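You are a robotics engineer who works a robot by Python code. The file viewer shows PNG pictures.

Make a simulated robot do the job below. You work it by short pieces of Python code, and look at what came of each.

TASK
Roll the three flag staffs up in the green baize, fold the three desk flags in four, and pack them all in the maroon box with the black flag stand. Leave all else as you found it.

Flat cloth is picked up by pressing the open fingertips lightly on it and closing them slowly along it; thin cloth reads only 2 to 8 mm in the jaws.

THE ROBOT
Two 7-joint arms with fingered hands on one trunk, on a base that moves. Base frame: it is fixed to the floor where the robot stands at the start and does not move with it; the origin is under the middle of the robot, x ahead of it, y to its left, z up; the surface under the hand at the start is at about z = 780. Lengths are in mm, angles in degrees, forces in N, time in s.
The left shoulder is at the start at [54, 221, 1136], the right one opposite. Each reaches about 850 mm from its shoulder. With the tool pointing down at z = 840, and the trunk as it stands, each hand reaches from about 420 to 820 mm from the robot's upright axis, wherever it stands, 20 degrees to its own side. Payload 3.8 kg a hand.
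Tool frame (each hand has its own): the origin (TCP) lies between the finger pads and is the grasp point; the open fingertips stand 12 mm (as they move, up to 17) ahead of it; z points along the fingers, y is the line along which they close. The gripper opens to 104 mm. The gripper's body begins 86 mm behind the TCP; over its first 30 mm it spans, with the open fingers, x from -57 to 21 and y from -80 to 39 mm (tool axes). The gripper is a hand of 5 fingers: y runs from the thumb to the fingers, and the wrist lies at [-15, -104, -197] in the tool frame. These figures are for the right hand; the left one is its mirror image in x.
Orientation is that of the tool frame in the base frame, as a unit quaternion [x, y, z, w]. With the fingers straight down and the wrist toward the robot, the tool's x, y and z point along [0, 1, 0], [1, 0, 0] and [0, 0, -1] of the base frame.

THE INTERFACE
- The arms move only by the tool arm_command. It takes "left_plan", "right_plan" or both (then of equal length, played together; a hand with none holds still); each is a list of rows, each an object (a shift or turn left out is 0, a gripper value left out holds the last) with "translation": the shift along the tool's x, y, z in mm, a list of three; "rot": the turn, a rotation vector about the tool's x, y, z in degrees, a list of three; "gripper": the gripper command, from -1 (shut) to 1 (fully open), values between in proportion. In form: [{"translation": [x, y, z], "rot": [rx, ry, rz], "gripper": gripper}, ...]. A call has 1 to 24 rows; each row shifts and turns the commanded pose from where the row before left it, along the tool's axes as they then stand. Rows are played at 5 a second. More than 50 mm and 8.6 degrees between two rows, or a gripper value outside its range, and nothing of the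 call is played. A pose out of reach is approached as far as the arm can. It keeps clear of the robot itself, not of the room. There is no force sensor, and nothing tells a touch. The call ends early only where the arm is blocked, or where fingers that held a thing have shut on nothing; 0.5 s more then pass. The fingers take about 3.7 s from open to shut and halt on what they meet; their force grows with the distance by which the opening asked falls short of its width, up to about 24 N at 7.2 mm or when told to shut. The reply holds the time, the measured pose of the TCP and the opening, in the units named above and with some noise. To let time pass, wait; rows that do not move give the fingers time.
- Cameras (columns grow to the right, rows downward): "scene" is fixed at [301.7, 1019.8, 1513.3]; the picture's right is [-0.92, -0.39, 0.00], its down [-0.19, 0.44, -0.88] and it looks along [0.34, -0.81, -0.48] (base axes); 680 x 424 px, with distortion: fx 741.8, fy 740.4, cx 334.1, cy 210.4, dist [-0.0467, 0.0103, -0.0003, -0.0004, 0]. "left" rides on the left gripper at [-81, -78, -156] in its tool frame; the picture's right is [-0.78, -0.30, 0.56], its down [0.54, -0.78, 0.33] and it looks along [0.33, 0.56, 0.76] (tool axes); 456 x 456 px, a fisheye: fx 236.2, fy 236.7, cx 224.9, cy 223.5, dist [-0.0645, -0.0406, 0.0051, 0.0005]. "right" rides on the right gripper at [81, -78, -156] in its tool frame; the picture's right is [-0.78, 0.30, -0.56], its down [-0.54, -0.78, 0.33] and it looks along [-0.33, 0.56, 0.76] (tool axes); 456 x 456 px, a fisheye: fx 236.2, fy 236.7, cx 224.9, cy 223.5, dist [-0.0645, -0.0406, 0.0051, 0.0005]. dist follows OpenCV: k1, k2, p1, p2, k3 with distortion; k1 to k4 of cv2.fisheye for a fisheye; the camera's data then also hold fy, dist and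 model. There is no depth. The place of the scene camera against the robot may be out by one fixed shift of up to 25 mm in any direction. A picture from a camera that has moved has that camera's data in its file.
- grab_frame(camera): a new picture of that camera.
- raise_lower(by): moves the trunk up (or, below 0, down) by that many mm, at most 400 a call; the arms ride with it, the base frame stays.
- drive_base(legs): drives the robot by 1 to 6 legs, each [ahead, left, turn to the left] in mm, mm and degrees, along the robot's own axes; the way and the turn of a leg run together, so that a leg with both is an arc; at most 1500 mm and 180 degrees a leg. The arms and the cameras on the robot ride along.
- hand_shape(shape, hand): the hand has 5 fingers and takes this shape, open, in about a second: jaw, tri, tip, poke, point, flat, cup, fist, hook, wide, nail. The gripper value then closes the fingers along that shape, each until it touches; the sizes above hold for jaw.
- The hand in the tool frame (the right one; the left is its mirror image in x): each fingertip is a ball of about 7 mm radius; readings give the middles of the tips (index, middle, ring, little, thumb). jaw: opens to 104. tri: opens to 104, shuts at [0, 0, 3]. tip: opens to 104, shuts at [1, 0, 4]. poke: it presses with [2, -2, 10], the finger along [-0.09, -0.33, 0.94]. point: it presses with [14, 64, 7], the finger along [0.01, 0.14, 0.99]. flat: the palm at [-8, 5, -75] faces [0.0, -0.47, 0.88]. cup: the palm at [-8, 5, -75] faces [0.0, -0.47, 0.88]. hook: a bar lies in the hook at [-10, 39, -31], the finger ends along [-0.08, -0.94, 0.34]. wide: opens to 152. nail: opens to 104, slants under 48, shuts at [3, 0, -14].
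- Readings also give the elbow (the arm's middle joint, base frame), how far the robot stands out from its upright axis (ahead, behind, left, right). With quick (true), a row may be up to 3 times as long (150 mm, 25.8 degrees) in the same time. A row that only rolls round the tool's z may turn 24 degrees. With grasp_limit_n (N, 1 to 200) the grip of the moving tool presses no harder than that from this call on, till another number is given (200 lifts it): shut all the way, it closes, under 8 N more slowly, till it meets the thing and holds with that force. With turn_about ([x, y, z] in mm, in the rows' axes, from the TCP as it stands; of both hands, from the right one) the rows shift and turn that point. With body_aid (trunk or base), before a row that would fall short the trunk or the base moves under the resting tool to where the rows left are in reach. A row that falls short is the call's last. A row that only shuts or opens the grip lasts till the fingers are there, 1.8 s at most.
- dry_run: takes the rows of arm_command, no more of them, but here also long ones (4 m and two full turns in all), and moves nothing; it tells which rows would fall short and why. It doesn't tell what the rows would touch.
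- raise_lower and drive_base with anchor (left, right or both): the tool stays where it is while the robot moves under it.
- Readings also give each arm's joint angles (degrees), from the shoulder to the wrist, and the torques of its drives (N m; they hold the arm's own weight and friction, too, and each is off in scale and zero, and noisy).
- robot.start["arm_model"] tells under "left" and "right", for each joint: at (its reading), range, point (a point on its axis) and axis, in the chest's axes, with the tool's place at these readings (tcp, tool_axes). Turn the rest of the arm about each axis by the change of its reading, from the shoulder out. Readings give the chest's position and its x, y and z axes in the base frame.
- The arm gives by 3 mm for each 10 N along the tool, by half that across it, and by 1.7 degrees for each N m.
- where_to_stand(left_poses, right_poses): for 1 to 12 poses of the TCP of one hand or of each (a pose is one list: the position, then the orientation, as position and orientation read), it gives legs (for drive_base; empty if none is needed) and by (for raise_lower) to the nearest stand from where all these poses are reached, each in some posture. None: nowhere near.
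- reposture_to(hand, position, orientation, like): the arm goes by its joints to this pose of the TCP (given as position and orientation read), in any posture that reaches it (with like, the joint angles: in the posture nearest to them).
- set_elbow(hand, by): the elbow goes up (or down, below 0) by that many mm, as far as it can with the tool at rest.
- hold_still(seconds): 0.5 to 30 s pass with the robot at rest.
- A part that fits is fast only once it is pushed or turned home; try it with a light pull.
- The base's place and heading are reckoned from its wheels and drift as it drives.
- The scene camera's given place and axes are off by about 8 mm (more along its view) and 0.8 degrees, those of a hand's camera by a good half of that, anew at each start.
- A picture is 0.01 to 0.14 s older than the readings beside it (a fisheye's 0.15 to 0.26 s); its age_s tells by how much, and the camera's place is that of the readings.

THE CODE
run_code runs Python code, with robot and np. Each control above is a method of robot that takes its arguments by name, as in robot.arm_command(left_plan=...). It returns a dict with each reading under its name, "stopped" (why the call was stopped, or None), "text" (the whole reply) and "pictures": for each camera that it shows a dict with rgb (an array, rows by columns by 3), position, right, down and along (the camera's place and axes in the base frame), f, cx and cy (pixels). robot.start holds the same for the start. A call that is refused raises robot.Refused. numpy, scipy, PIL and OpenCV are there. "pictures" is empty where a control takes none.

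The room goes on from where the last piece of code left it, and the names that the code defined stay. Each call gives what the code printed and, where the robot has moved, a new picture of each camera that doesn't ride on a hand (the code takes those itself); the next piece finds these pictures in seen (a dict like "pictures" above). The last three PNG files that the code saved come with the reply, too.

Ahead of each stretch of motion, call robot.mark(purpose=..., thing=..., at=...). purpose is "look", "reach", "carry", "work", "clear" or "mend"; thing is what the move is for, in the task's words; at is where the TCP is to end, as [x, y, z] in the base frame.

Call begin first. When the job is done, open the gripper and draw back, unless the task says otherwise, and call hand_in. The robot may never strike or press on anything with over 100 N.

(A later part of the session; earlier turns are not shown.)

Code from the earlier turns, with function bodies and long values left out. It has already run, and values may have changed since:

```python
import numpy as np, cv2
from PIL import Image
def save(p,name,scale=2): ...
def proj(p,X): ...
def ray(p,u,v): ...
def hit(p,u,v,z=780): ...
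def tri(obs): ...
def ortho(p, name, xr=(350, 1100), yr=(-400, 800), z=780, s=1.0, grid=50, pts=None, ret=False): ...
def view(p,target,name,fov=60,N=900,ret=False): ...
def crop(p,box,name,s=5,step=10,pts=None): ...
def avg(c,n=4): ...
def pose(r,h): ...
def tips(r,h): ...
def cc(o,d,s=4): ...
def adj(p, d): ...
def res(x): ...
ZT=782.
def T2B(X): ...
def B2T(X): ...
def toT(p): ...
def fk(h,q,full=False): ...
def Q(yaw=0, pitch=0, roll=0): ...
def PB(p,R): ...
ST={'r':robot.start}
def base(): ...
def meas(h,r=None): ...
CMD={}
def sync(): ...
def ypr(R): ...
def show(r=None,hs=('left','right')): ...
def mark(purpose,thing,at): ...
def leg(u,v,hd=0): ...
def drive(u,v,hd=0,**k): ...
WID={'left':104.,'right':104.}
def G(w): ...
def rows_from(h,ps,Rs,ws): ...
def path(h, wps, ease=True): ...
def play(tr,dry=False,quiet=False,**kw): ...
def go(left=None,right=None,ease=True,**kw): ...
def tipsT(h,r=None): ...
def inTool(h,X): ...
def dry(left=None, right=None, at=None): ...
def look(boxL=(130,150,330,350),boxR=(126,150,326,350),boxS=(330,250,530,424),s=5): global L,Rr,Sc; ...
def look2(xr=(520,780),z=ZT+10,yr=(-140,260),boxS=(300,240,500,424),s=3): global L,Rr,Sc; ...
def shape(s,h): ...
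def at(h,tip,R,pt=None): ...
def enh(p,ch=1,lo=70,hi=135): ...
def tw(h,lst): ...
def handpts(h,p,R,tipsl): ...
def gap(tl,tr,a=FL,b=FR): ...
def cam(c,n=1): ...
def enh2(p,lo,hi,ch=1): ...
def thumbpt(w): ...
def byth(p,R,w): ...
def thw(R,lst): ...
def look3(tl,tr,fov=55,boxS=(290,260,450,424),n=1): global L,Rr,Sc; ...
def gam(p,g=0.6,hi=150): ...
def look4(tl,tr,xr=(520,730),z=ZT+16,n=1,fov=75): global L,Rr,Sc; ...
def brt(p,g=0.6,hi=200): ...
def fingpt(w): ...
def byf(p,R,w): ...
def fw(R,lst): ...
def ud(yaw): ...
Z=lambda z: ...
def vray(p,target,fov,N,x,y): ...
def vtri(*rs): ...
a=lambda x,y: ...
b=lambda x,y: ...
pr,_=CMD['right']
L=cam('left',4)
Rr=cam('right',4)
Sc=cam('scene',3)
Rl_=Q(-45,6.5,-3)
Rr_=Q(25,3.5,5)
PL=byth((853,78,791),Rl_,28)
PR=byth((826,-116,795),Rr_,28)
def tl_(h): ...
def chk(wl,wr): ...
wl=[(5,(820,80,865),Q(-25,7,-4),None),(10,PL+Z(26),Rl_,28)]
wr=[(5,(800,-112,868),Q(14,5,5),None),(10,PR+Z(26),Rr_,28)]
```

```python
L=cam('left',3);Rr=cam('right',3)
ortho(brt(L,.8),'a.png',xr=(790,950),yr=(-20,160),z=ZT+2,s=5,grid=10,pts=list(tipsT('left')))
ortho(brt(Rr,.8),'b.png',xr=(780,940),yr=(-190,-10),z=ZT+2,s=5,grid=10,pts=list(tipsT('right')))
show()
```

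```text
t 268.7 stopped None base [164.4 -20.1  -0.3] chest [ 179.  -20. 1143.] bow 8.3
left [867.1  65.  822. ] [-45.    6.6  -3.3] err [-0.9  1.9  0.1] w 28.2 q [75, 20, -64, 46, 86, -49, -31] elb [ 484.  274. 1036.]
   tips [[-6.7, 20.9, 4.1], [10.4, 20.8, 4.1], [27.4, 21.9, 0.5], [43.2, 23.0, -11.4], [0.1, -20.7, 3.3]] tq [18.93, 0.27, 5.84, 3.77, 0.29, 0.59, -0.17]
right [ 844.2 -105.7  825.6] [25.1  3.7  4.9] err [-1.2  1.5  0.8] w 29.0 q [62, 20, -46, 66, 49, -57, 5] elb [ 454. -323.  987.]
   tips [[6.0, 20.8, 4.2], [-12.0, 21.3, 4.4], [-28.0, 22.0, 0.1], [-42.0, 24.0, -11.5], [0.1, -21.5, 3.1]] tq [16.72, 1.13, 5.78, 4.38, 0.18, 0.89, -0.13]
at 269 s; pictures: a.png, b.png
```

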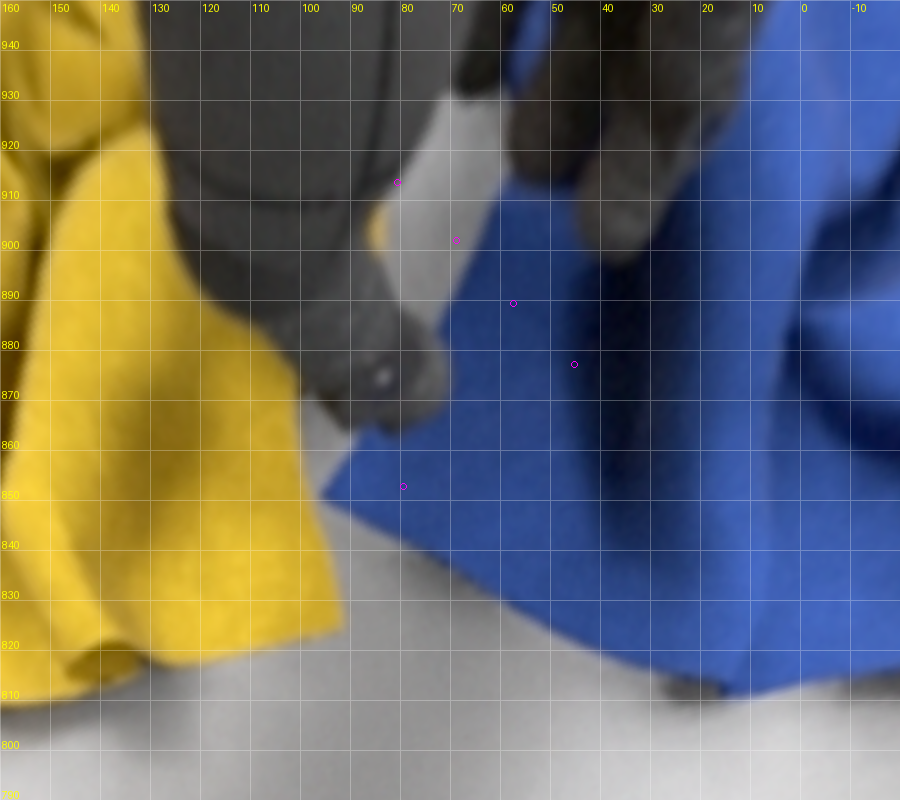

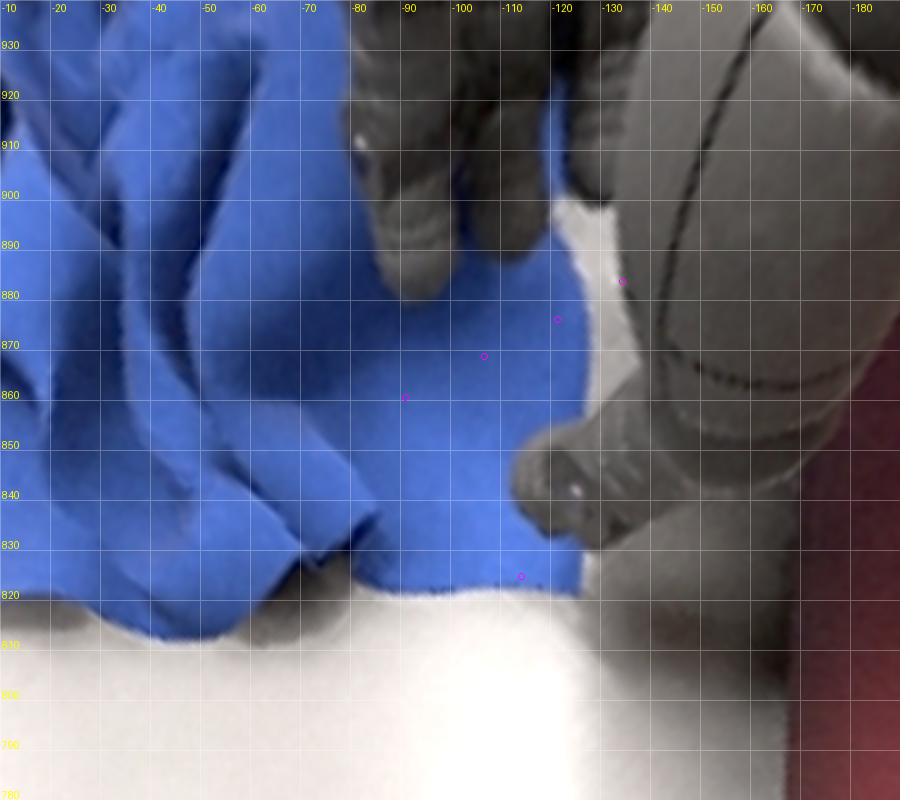

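```python
PL=byth((853.5,82.5,788.5),Rl_,28);PR=byth((830,-118,792.5),Rr_,28)
go(left=[(4,PL,None,None)],right=[(4,PR,None,None)])
print(PL,PR)
```

```text
t 270.0 stopped None base [164.2 -20.2  -0.3] chest [ 177.  -20. 1144.] bow 8.2
left [866.7  69.1 795.6] [-45.    6.7  -3.3] err [-1.8  1.4  2.2] w 28.5 q [73, 18, -62, 42, 87, -47, -36] elb [ 483.  264. 1027.]
   tips [[-6.7, 20.9, 4.1], [10.4, 20.8, 4.1], [27.4, 21.9, 0.5], [43.2, 23.0, -11.4], [0.5, -21.1, 1.8]] tq [16.46, 1.14, 3.97, 3.25, 0.05, 0.27, -0.21]
right [ 848.  -108.   801.1] [25.   3.9  5. ] err [-1.4  1.2  4.8] w 29.5 q [61, 19, -47, 62, 49, -54, 2] elb [ 454. -316.  982.]
   tips [[6.0, 20.8, 4.2], [-12.0, 21.3, 4.4], [-28.0, 22.0, 0.1], [-42.0, 24.0, -11.5], [1.1, -21.5, 3.0]] tq [13.87, 0.76, 3.37, 2.74, -0.18, 0.4, -0.16]
[868.49774516  67.68729039 793.4143946 ] [ 849.40356128 -109.19238509  796.29838509]
at 270 s; pictures: scene
```

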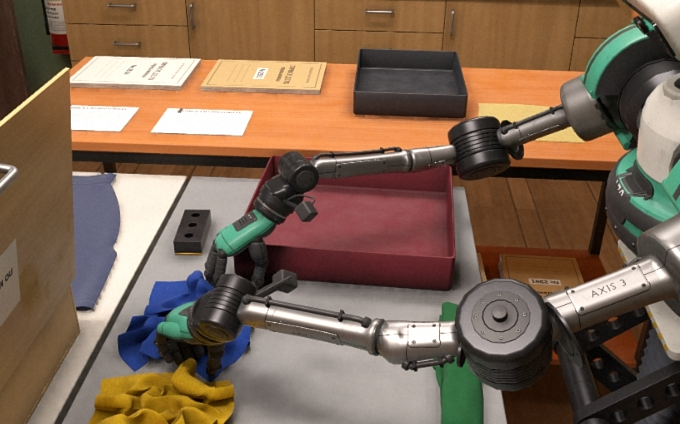

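```python
def closing(h,w0,shift,dz=0,n=7,hold=3):
    p,R=CMD[h];y=R.apply([0,1,0]);y[2]=0;y/=np.linalg.norm(y)
    return [(n,p+shift*y+Z(dz),None,0),(n+hold,None,None,0)]
go(left=closing('left',28,8,-1.2),right=closing('right',28,8,0.3),ease=False,grasp_limit_n=12)
pl,_=CMD['left'];pr,_=CMD['right']
mark('work','blue desk flag',pl+Z(40))
go(left=[(4,pl+[-6,0,40],None,None)],right=[(4,pr+[-4,0,40],None,None)])
L=cam('left',1);Rr=cam('right',1);Sc=cam('scene',1)
view(brt(L,.7),CMD['left'][0]+[0,-20,-10],'a.png',fov=55,N=800)
view(brt(Rr,.7),CMD['right'][0]+[0,20,-10],'b.png',fov=55,N=800)
crop(Sc,(90,220,300,424),'c.png',s=4,step=0)
```

```text
t 272.6 stopped None base [164.4 -20.1  -0.3] chest [ 178.  -20. 1143.] bow 8.2
left [872.9  63.3 794.4] [-45.    6.6  -3.2] err [-1.3  1.2  2.2] w 0.0 q [74, 15, -62, 38, 88, -47, -38] elb [ 487.  251. 1030.]
   tips [[-5.9, 2.2, 3.9], [11.5, 0.6, 3.7], [27.9, -0.1, 1.4], [42.4, 1.0, -11.8], [1.5, -3.5, 2.6]] tq [16.67, 0.02, 4.47, 3.11, 0.2, 0.49, -0.31]
right [ 855.1 -104.5  798.8] [25.   3.9  4.9] err [-1.6  1.3  2.2] w 8.3 q [62, 17, -47, 59, 49, -53, 1] elb [ 458. -309.  985.]
   tips [[6.3, 7.3, 2.5], [-10.9, 7.7, 2.0], [-27.6, 5.6, 1.0], [-41.5, 7.6, -11.6], [1.4, -0.4, -1.2]] tq [15.47, 1.49, 4.15, 3.77, 0.0, 0.34, -0.1]
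t 273.9 stopped None base [164.3 -20.1  -0.3] chest [ 178.  -20. 1143.] bow 8.3
left [867.   63.5 832. ] [-45.    6.6  -3.3] err [-1.1  1.5 -0.2] w 0.0 q [77, 21, -66, 48, 87, -49, -30] elb [ 485.  277. 1042.]
   tips [[-5.8, 4.3, 5.6], [11.3, 2.8, 3.9], [27.9, 4.5, 1.1], [41.8, 4.4, -12.1], [1.5, -3.5, 2.6]] tq [18.96, 0.09, 6.34, 3.18, 0.41, 0.54, -0.26]
right [ 851.7 -105.4  838.5] [25.   3.8  4.8] err [-1.   0.4  1.9] w 6.4 q [64, 19, -46, 64, 49, -58, 4] elb [ 460. -318.  993.]
   tips [[6.1, 7.0, 3.0], [-10.6, 8.2, 2.9], [-28.0, 5.4, -0.4], [-41.5, 7.2, -12.1], [0.0, -0.8, -1.3]] tq [17.56, 0.12, 5.58, 4.59, 0.19, 0.75, -0.11]
at 274 s; pictures: scene, a.png, b.png, c.png
```

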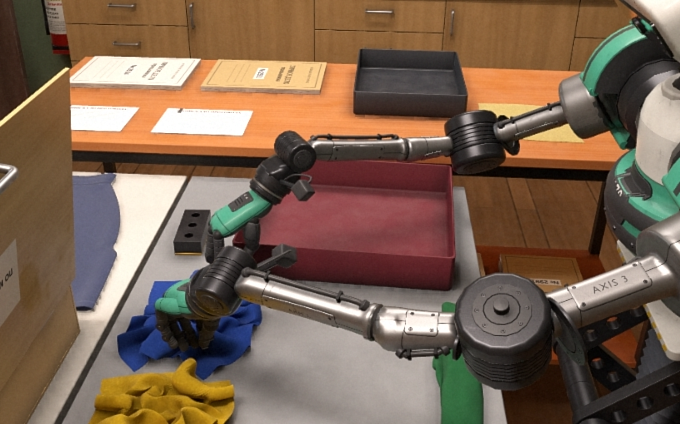

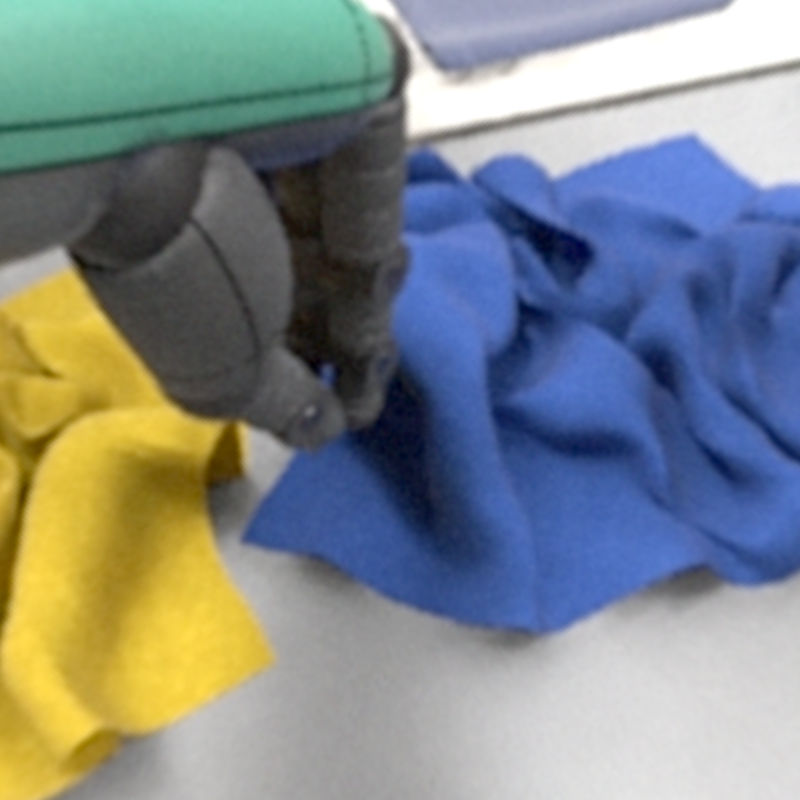

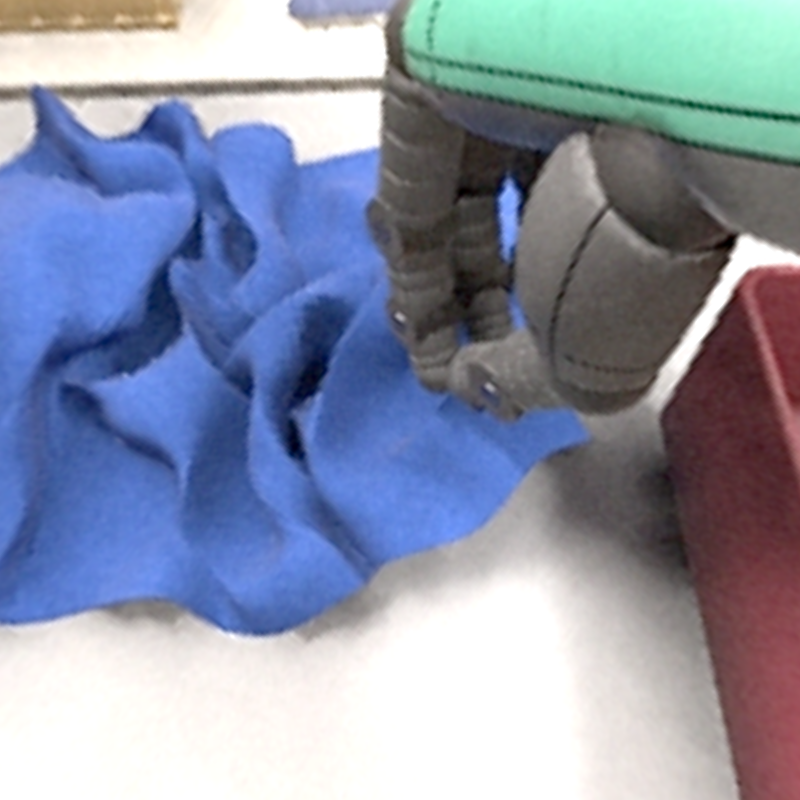

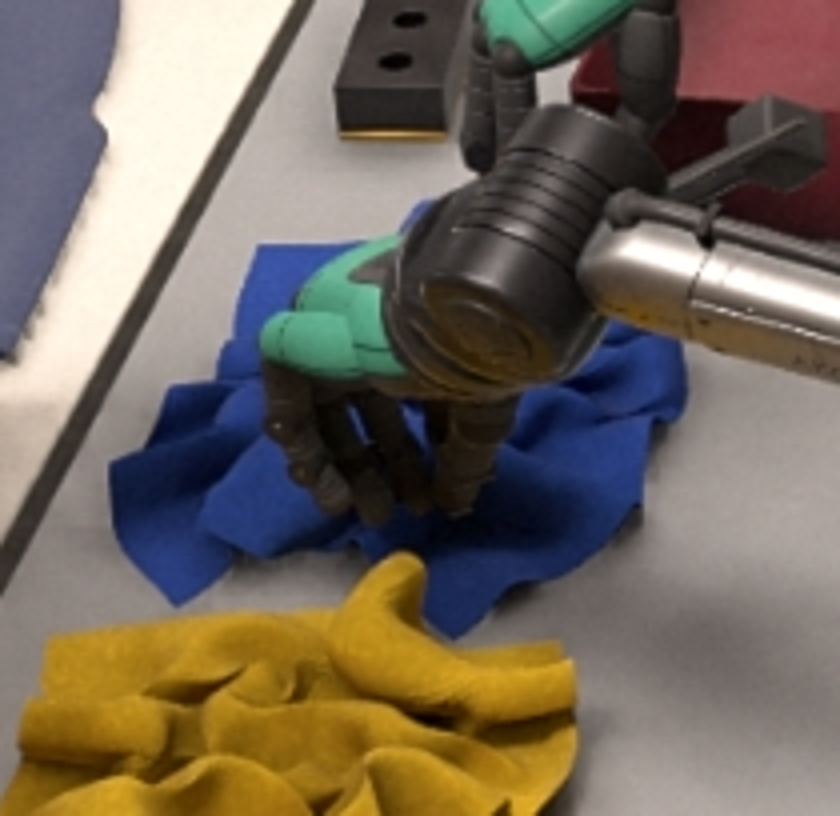

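```python
L=cam('left',3)
ortho(brt(L,.7),'a.png',xr=(790,950),yr=(-20,160),z=ZT+2,s=5,grid=10,pts=list(tipsT('left')))
view(brt(L,.6),(860,65,790),'b.png',fov=35,N=800)
print(tipsT('left').round(1))
```

```text
[[866.1  55.7 827.3]
 [877.2  69.  827.8]
 [890.   79.8 829.8]
 [899.3  91.2 842.1]
 [865.7  66.7 828.9]]
at 277 s; pictures: a.png, b.png
```

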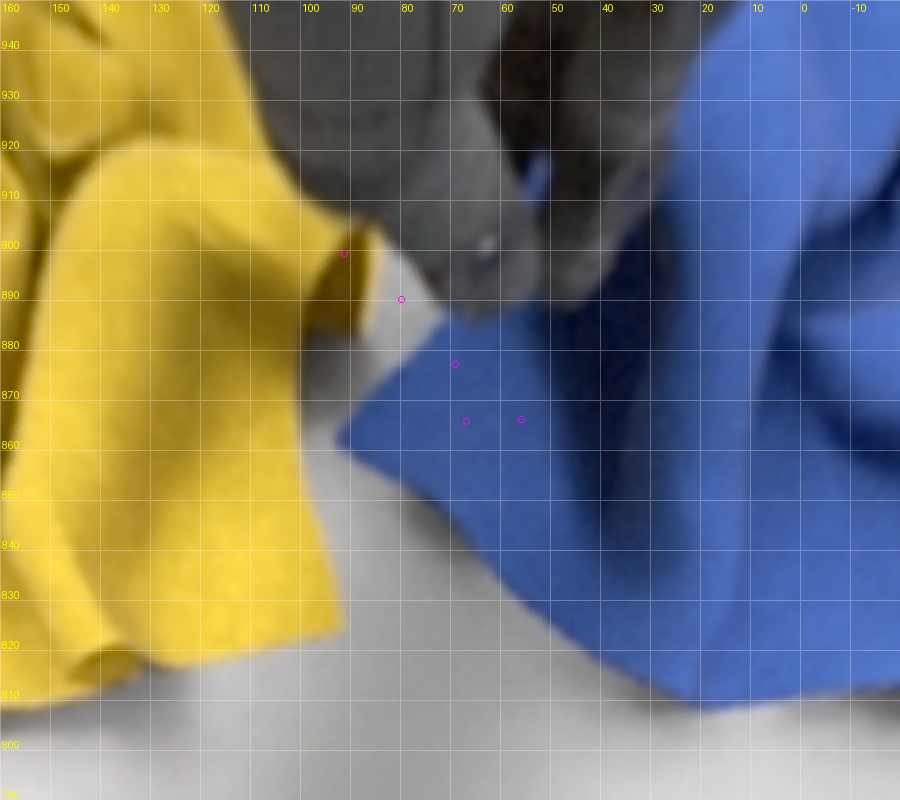

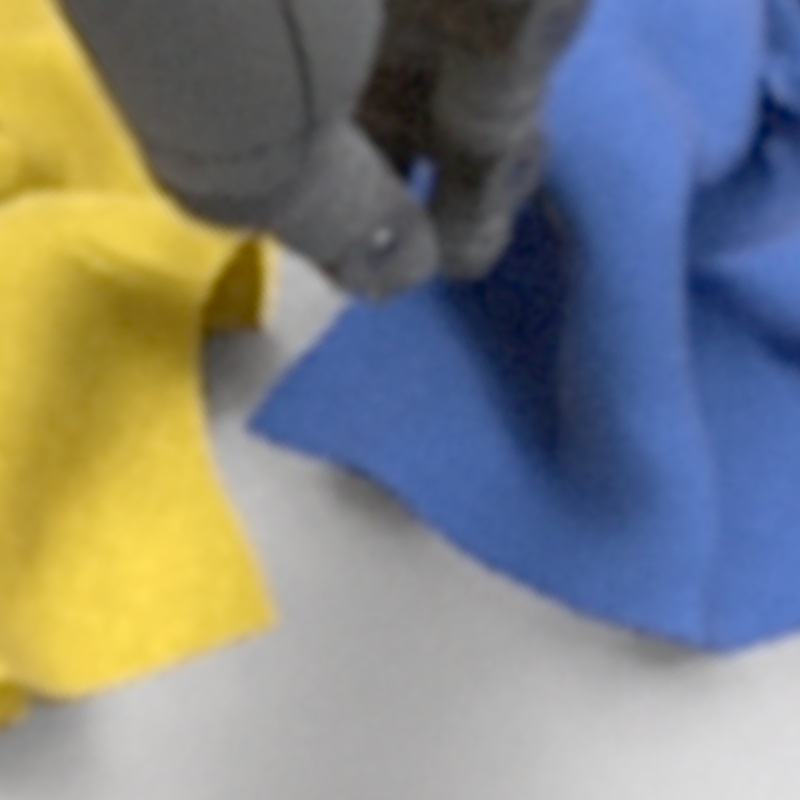

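```python
for yw in (-55,-65,-75):
    R=Q(yw,3.5,-3);P=byth((860,82,787),R,30);print(yw,P.round(1));dry(left=[(P+Z(25),R),(P,R),(P+8*ud(yw),R)])
```

```text
-55 [872.9  63.8 790.9]
left hand would fall short: row 2, 3 (row 2: the arm is stretched; short by 13.0 mm and 0.0 degrees; the last pose is in reach with the trunk moved by -100.0 mm; with body_aid the robot looks for a place from which the rows are in reach)
--
-65 [869.5  61.8 790.9]
left hand would fall short: row 1, 2, 3 (row 1: the arm is stretched; short by 5.0 mm and 6.0 degrees; the last pose is in reach with the trunk moved by -150.0 mm; with body_aid the robot looks for a place from which the rows are in reach)
--
-75 [865.9  60.5 790.9]
left hand would fall short: row 1, 2, 3 (row 1: the arm is stretched; short by 8.0 mm and 14.0 degrees; the last pose is in reach with the trunk moved by -150.0 mm; with body_aid the robot looks for a place from which the rows are in reach)
--
at 279 s; pictures: scene
```

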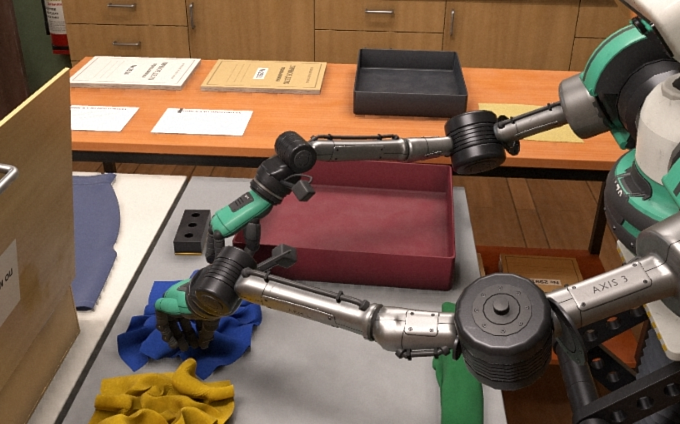

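```python
mark('mend','blue desk flag',(869,62,791))
drive(214,-20,0,anchor='both')
Rl_=Q(-65,3.5,-3);PL=byth((860,82,787),Rl_,30)
wl=[(6,PL+Z(24),Rl_,30),(9,PL,None,30)]
if chk(wl,None):
    go(left=wl)
    L=cam('left',1)
    ortho(brt(L,.7),'a.png',xr=(790,950),yr=(-20,160),z=ZT+2,s=5,grid=10,pts=list(tipsT('left')))
```

```text
t 280.9 stopped None base [ 2.144e+02 -1.910e+01 -1.000e-01] chest [ 229.  -20. 1143.] bow 8.3
left [868.4  63.5 831.8] [-45.1   6.6  -3.1] err [0. 0. 0.] w 0.0 q [73, 32, -68, 70, 81, -47, -16] elb [ 508.  331. 1031.]
   tips [[-6.6, 4.1, 3.9], [11.3, 2.8, 3.9], [27.9, 4.5, 1.1], [41.8, 4.4, -12.1], [1.1, -4.7, 2.2]] tq [16.89, 0.79, 7.7, 3.03, 0.24, 0.66, -0.23]
right [ 852.2 -104.8  837.3] [25.1  3.6  4.9] err [0. 0. 0.] w 6.2 q [58, 28, -47, 82, 47, -62, 13] elb [ 485. -356.  975.]
   tips [[6.1, 7.0, 3.0], [-10.6, 8.2, 2.9], [-28.0, 5.4, -0.4], [-41.5, 7.2, -12.1], [0.0, -0.8, -1.3]] tq [16.0, 0.83, 6.53, 4.28, 0.06, 0.73, -0.12]
min gap 120.0 reach True
t 283.2 stopped None base [ 2.143e+02 -1.910e+01 -1.000e-01] chest [ 228.  -20. 1143.] bow 8.2
left [868.7  62.1 794.6] [-64.7   3.6  -3. ] err [-0.8  0.2  3.7] w 30.0 q [73, 19, -63, 45, 94, -59, -53] elb [ 529.  273. 1026.]
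   tips [[-5.7, 21.5, 4.4], [11.5, 22.1, 3.7], [28.0, 21.7, 1.3], [43.4, 24.8, -12.0], [-0.1, -23.3, 3.5]] tq [14.41, 0.73, 4.02, 3.12, 0.21, 0.26, -0.21]
at 283 s; pictures: scene, a.png
```

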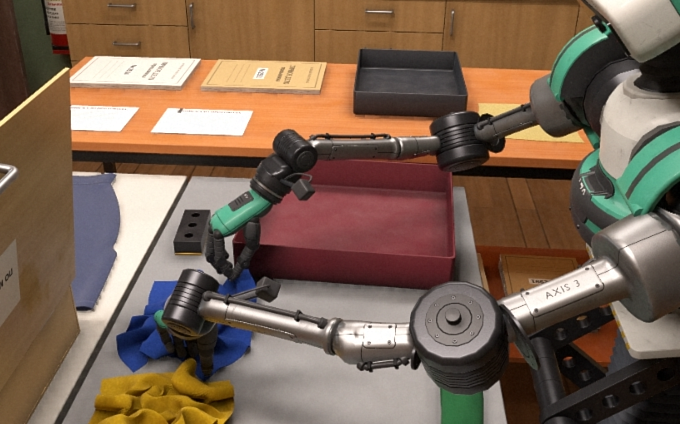

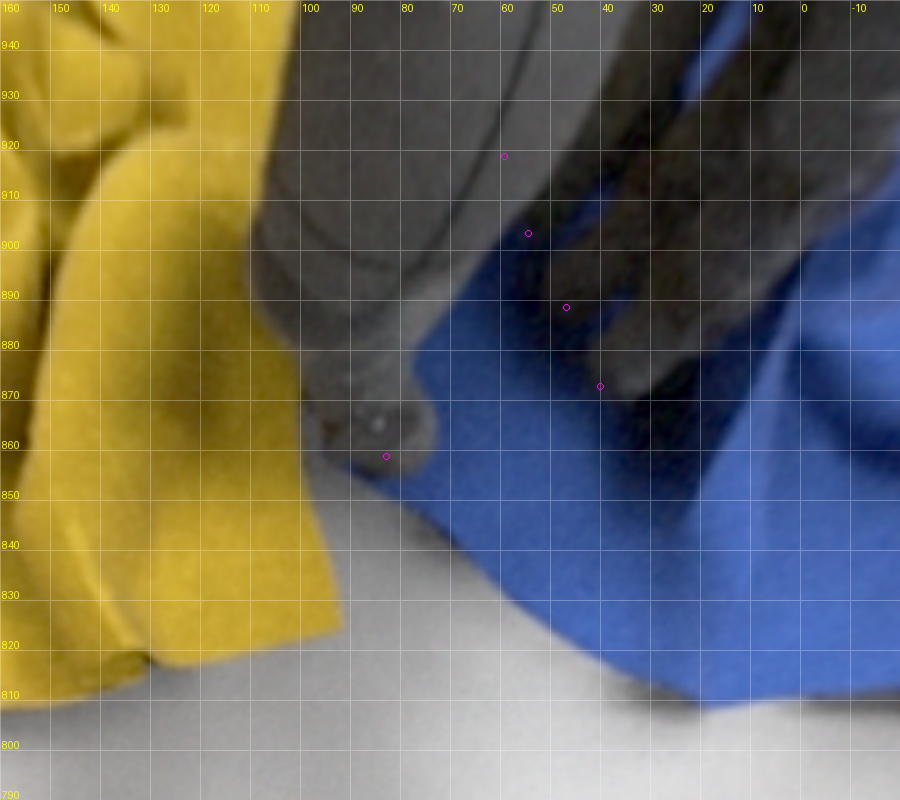

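```python
go(left=closing('left',30,0,-0.7,n=8),ease=False)
pl,_=CMD['left']
if ST['r']['left_width']>1:
    mark('work','blue desk flag',pl+Z(45))
    go(left=[(4,pl+[-6,4,45],None,None)])
L=cam('left',1);Rr=cam('right',1);Sc=cam('scene',1)
view(brt(L,.7),CMD['left'][0]+[0,-10,-10],'a.png',fov=55,N=800)
crop(Sc,(90,220,300,424),'c.png',s=4,step=0)
```

```text
t 285.8 stopped None base [ 2.144e+02 -1.910e+01 -1.000e-01] chest [ 228.  -20. 1143.] bow 8.2
left [868.8  61.5 791.6] [-64.7   3.8  -2.9] err [-0.7 -0.4  1.4] w 8.1 q [73, 19, -63, 45, 94, -59, -53] elb [ 529.  273. 1025.]
   tips [[-5.3, 8.7, 3.5], [11.5, 8.2, 1.7], [28.0, 6.7, 1.3], [43.3, 8.5, -12.5], [-1.0, -0.1, -1.0]] tq [16.64, 1.12, 4.78, 3.04, 0.25, 0.18, -0.25]
STOPPED time_s: 287.1
left_position: [793.7, 345.0, 835.3]
left_orientation: [0.925, 0.377, -0.012, 0.039]
left_width: 0.0
left_shape: jaw
left_fingertips: [[-6.1, 4.6, 4.3], [10.4, 4.1, 2.8], [28.5, 4.1, 0.8], [41.7, 5.8, -12.3], [0.0, -5.3, 1.5]]
left_joint angles: [75.4, 24.2, -64.3, 54.0, 94.6, -61.3, -46.9]
left_joint torques: [18.65, 0.13, 6.89, 3.08, 0.5, 0.32, -0.17]
left_elbow: [401.1, 452.9, 1040.0]
right_position: [839.4, 179.5, 837.8]
right_orientation: [0.387, 0.92, 0.045, -0.027]
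right_width: 6.2
right_shape: jaw
right_fingertips: [[6.1, 7.0, 3.0], [-10.6, 8.2, 2.9], [-28.0, 5.4, -0.4], 
t 287.1 stopped stopped in row 4 (left hand): the held thing left the tool; the commanded pose is now the measured one base [ 2.143e+02 -1.910e+01 -1.000e-01] chest [ 228.  -20. 1143.] bow 8.2
left [862.9  66.3 835.3] [-64.7   3.6  -3. ] err [-0.6  0.5  0.1] w 0.0 q [75, 24, -64, 54, 95, -61, -47] elb [ 527.  297. 1040.]
   tips [[-6.1, 4.6, 4.3], [10.4, 4.1, 2.8], [28.5, 4.1, 0.8], [41.7, 5.8, -12.3], [0.0, -5.3, 1.5]] tq [18.65, 0.13, 6.89, 3.08, 0.5, 0.32, -0.17]
at 287 s; pictures: scene, a.png, c.png
```

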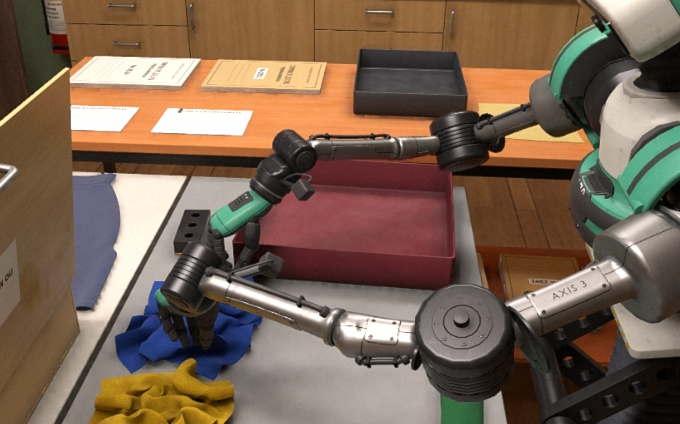

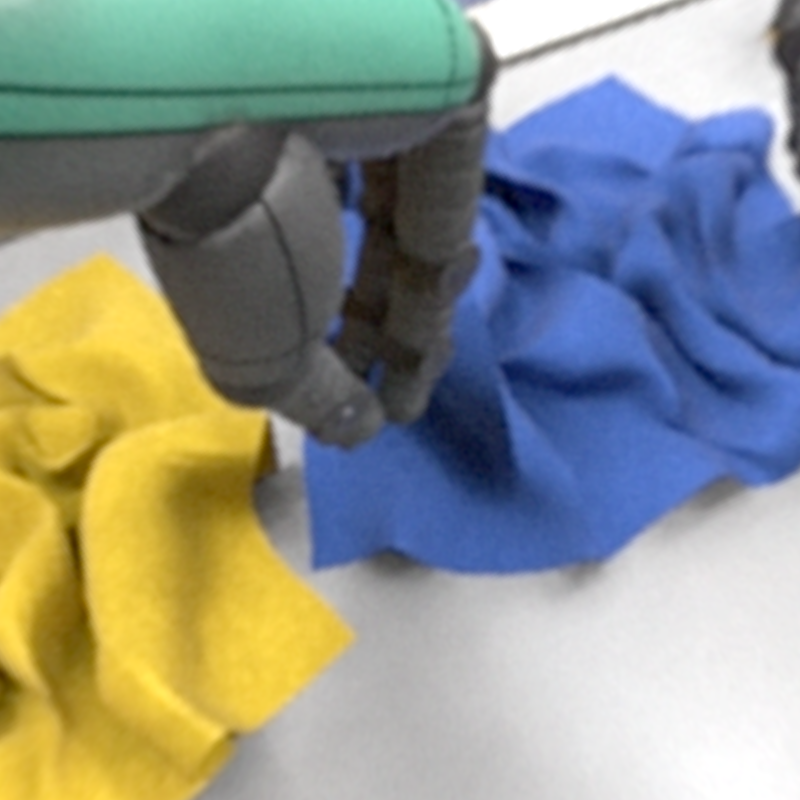

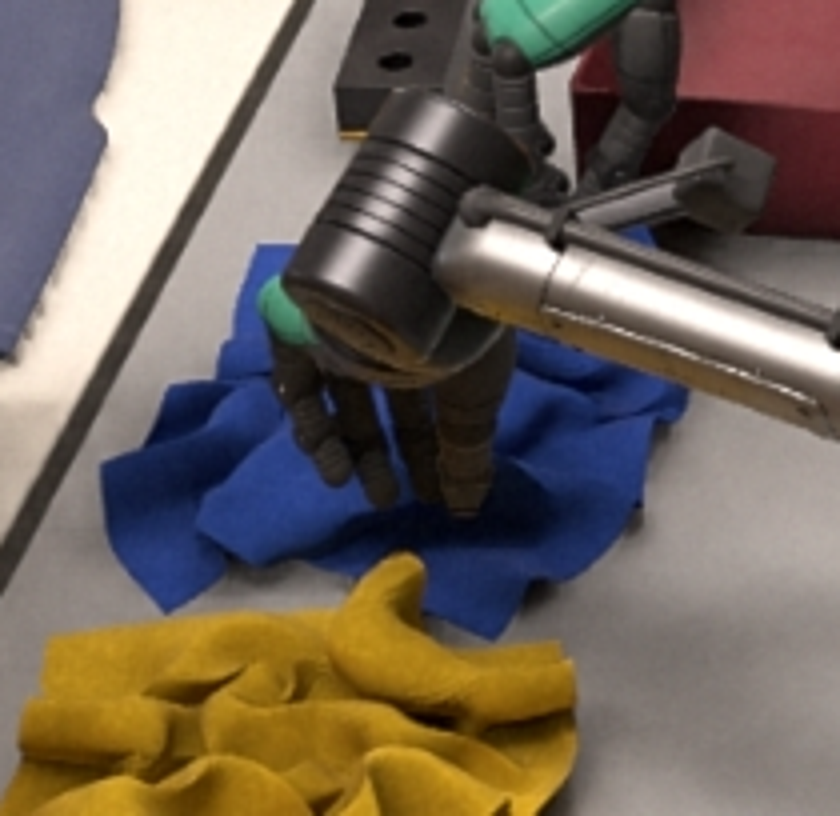

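```python
L=cam('left',3)
ortho(brt(L,.7),'a.png',xr=(780,940),yr=(-30,150),z=ZT+2,s=5,grid=10,pts=list(tipsT('left')))
print(L['position'])
```

```text
[759.97010748 115.93169036 992.91160237]
at 287 s; pictures: a.png
```

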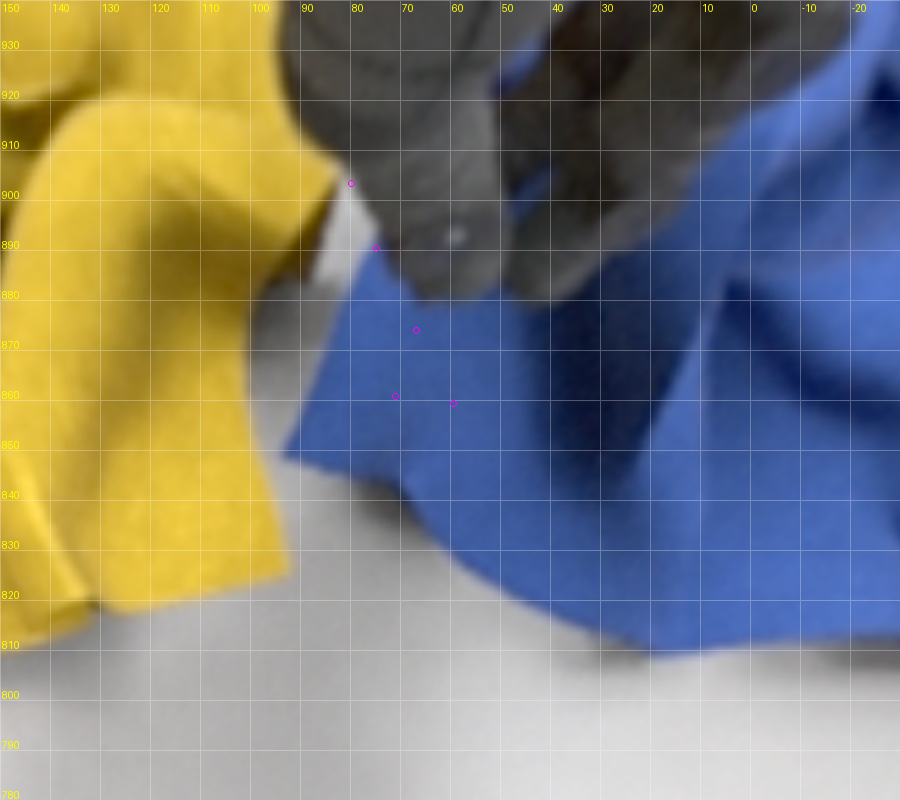

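```python
Rl_=Q(-64,4.5,-3);PL=byth((855,78,786.5),Rl_,42)
wl=[(8,PL+Z(28),Rl_,42),(11,PL,None,42)]
if chk(wl,None):
    mark('mend','blue desk flag',PL)
    go(left=wl)
    go(left=closing('left',42,-4,-2.0,n=10),ease=False)
    L=cam('left',1)
    view(brt(L,.6),CMD['left'][0]+[0,0,0],'a.png',fov=40,N=800)
```

```text
min gap 112.0 reach True
t 289.7 stopped None base [ 2.143e+02 -1.910e+01 -1.000e-01] chest [ 227.  -20. 1144.] bow 8.1
left [867.4  52.5 795.7] [-64.1   4.7  -2.8] err [-0.1 -0.2  4.5] w 41.9 q [72, 19, -63, 47, 94, -58, -52] elb [ 528.  273. 1025.]
   tips [[-5.8, 27.9, 4.2], [10.8, 27.9, 4.0], [27.5, 29.4, 1.5], [42.7, 32.1, -12.0], [0.1, -28.8, 2.7]] tq [14.63, -0.09, 3.91, 2.76, 0.04, 0.19, -0.22]
t 293.5 stopped None base [ 2.144e+02 -1.910e+01 -1.000e-01] chest [ 228.  -20. 1144.] bow 8.2
left [866.   55.1 792.3] [-64.2   5.1  -2.9] err [ 0.3 -1.2  3.1] w 6.8 q [72, 20, -63, 48, 94, -57, -52] elb [ 526.  277. 1022.]
   tips [[-5.3, 11.4, 4.1], [10.9, 9.8, 2.6], [28.3, 6.8, 0.3], [42.2, 8.5, -11.8], [-0.5, -2.2, 1.6]] tq [13.62, 1.21, 3.55, 2.16, -0.12, -0.31, -0.31]
at 294 s; pictures: scene, a.png
```

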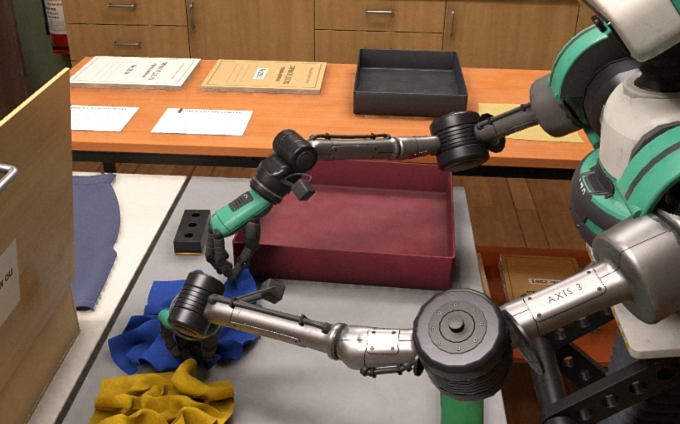

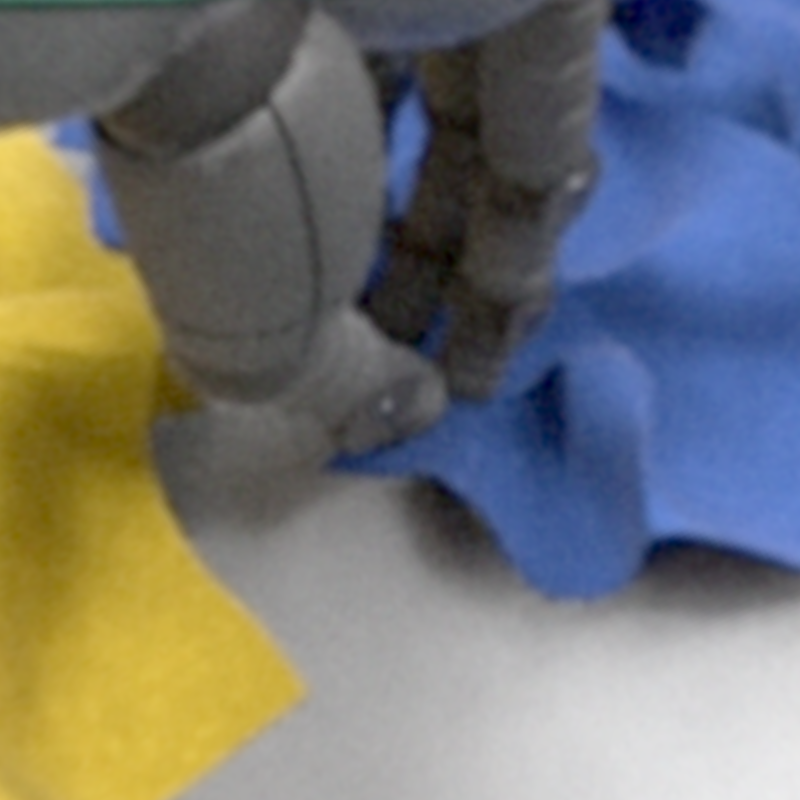

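```python
pl,_=CMD['left']
mark('work','blue desk flag',pl+Z(48))
go(left=[(2,pl+Z(6),None,None),(4,pl+Z(14),None,None),(8,pl+[-6,4,48],None,None)],ease=False)
L=cam('left',1);Sc=cam('scene',1)
view(brt(L,.6),CMD['left'][0]+[0,-10,-10],'a.png',fov=55,N=800)
crop(Sc,(90,220,300,424),'c.png',s=4,step=0)
```

```text
t 295.7 stopped None base [ 2.143e+02 -1.910e+01 -1.000e-01] chest [ 228.  -20. 1143.] bow 8.2
left [859.2  60.  837.1] [-64.3   4.7  -2.9] err [-0.5 -0.2 -0.1] w 6.2 q [74, 25, -62, 57, 93, -61, -45] elb [ 523.  300. 1034.]
   tips [[-5.3, 11.4, 4.1], [11.0, 9.4, 2.4], [27.7, 5.9, -0.1], [43.1, 7.3, -12.4], [-2.4, -2.5, 2.0]] tq [18.06, 1.06, 6.81, 3.69, 0.48, 0.35, -0.19]
at 296 s; pictures: scene, a.png, c.png
```

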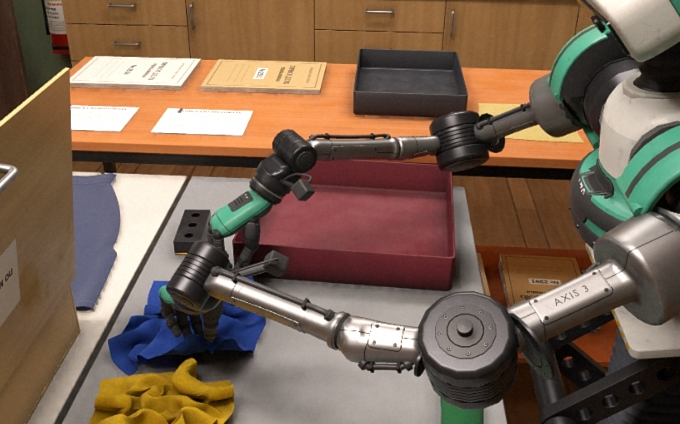

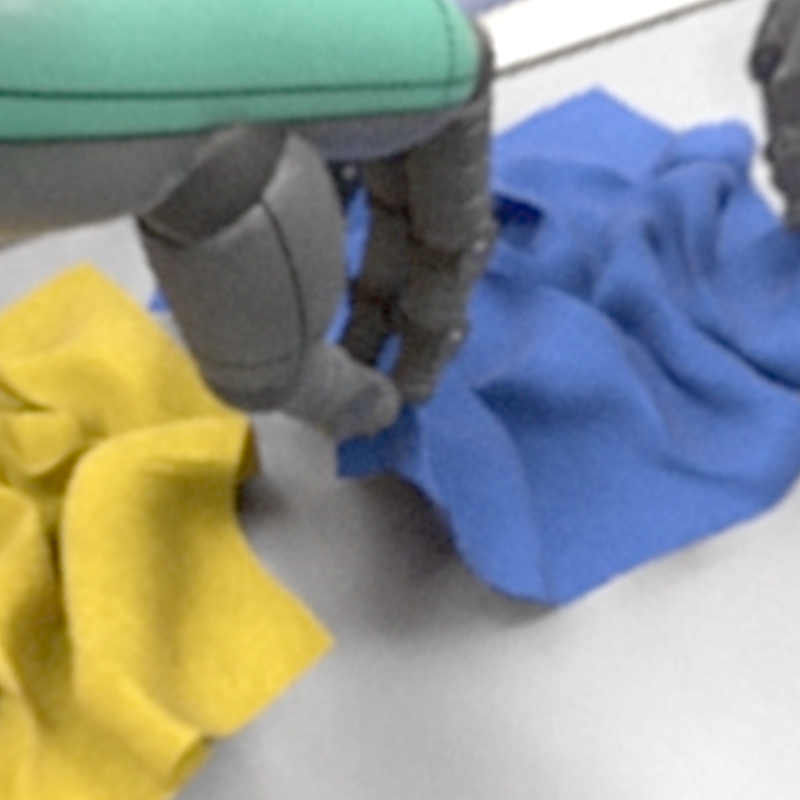

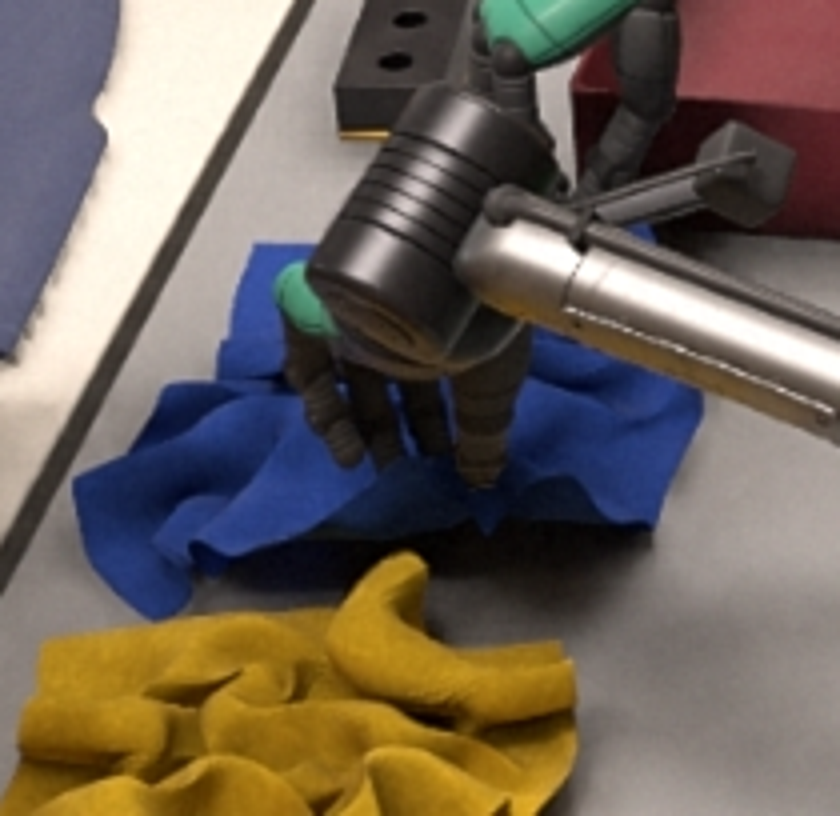

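```python
wl=[(4,(842,68,890),Q(-58,8,-3),None),(9,(780,95,975),Q(-45,18,-3),None),(13,(730,110,1040),Q(-40,24,-3),None)]
wr=[(4,(838,-104,890),Q(29,8,5),None),(9,(780,-100,978),Q(36,18,4),None),(13,(730,-95,1043),Q(40,24,4),None)]
if chk(wl,wr):
    mark('work','blue desk flag',(730,110,1040))
    go(left=wl,right=wr)
    L=cam('left',1);Rr=cam('right',1);Sc=cam('scene',1)
    Image.fromarray(brt(L,.7)['rgb']).resize((912,912),Image.BICUBIC).save('a.png');Image.fromarray(brt(Rr,.7)['rgb']).resize((912,912),Image.BICUBIC).save('b.png')
    crop(Sc,(120,100,420,424),'c.png',s=3,step=0)
```

```text
min gap 122.0 reach True
t 299.2 stopped None base [ 2.143e+02 -1.910e+01 -1.000e-01] chest [ 228.  -20. 1144.] bow 8.2
left [ 729.2  109.7 1039.4] [-40.2  24.1  -2.9] err [-0.8 -0.3 -0.6] w 6.1 q [71, 70, -52, 123, 79, -44, 13] elb [ 384.  467. 1096.]
   tips [[-5.3, 11.4, 4.1], [11.4, 9.3, 2.2], [27.7, 5.9, -0.1], [41.1, 8.1, -12.2], [-0.9, -2.3, -0.3]] tq [10.21, 3.28, 7.99, 0.26, -0.13, 0.98, -0.24]
right [ 729.6  -94.6 1043.3] [39.8 24.1  4.4] err [-0.4  0.4  0.3] w 6.2 q [52, 46, -30, 123, 62, -64, 15] elb [ 435. -440. 1001.]
   tips [[6.1, 7.0, 3.0], [-11.0, 8.2, 1.4], [-28.0, 5.4, -0.4], [-41.5, 7.2, -12.1], [0.0, -0.8, -1.3]] tq [11.27, 3.61, 6.7, 1.53, -0.13, 1.06, -0.1]
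at 300 s; pictures: scene, a.png, b.png, c.png
```

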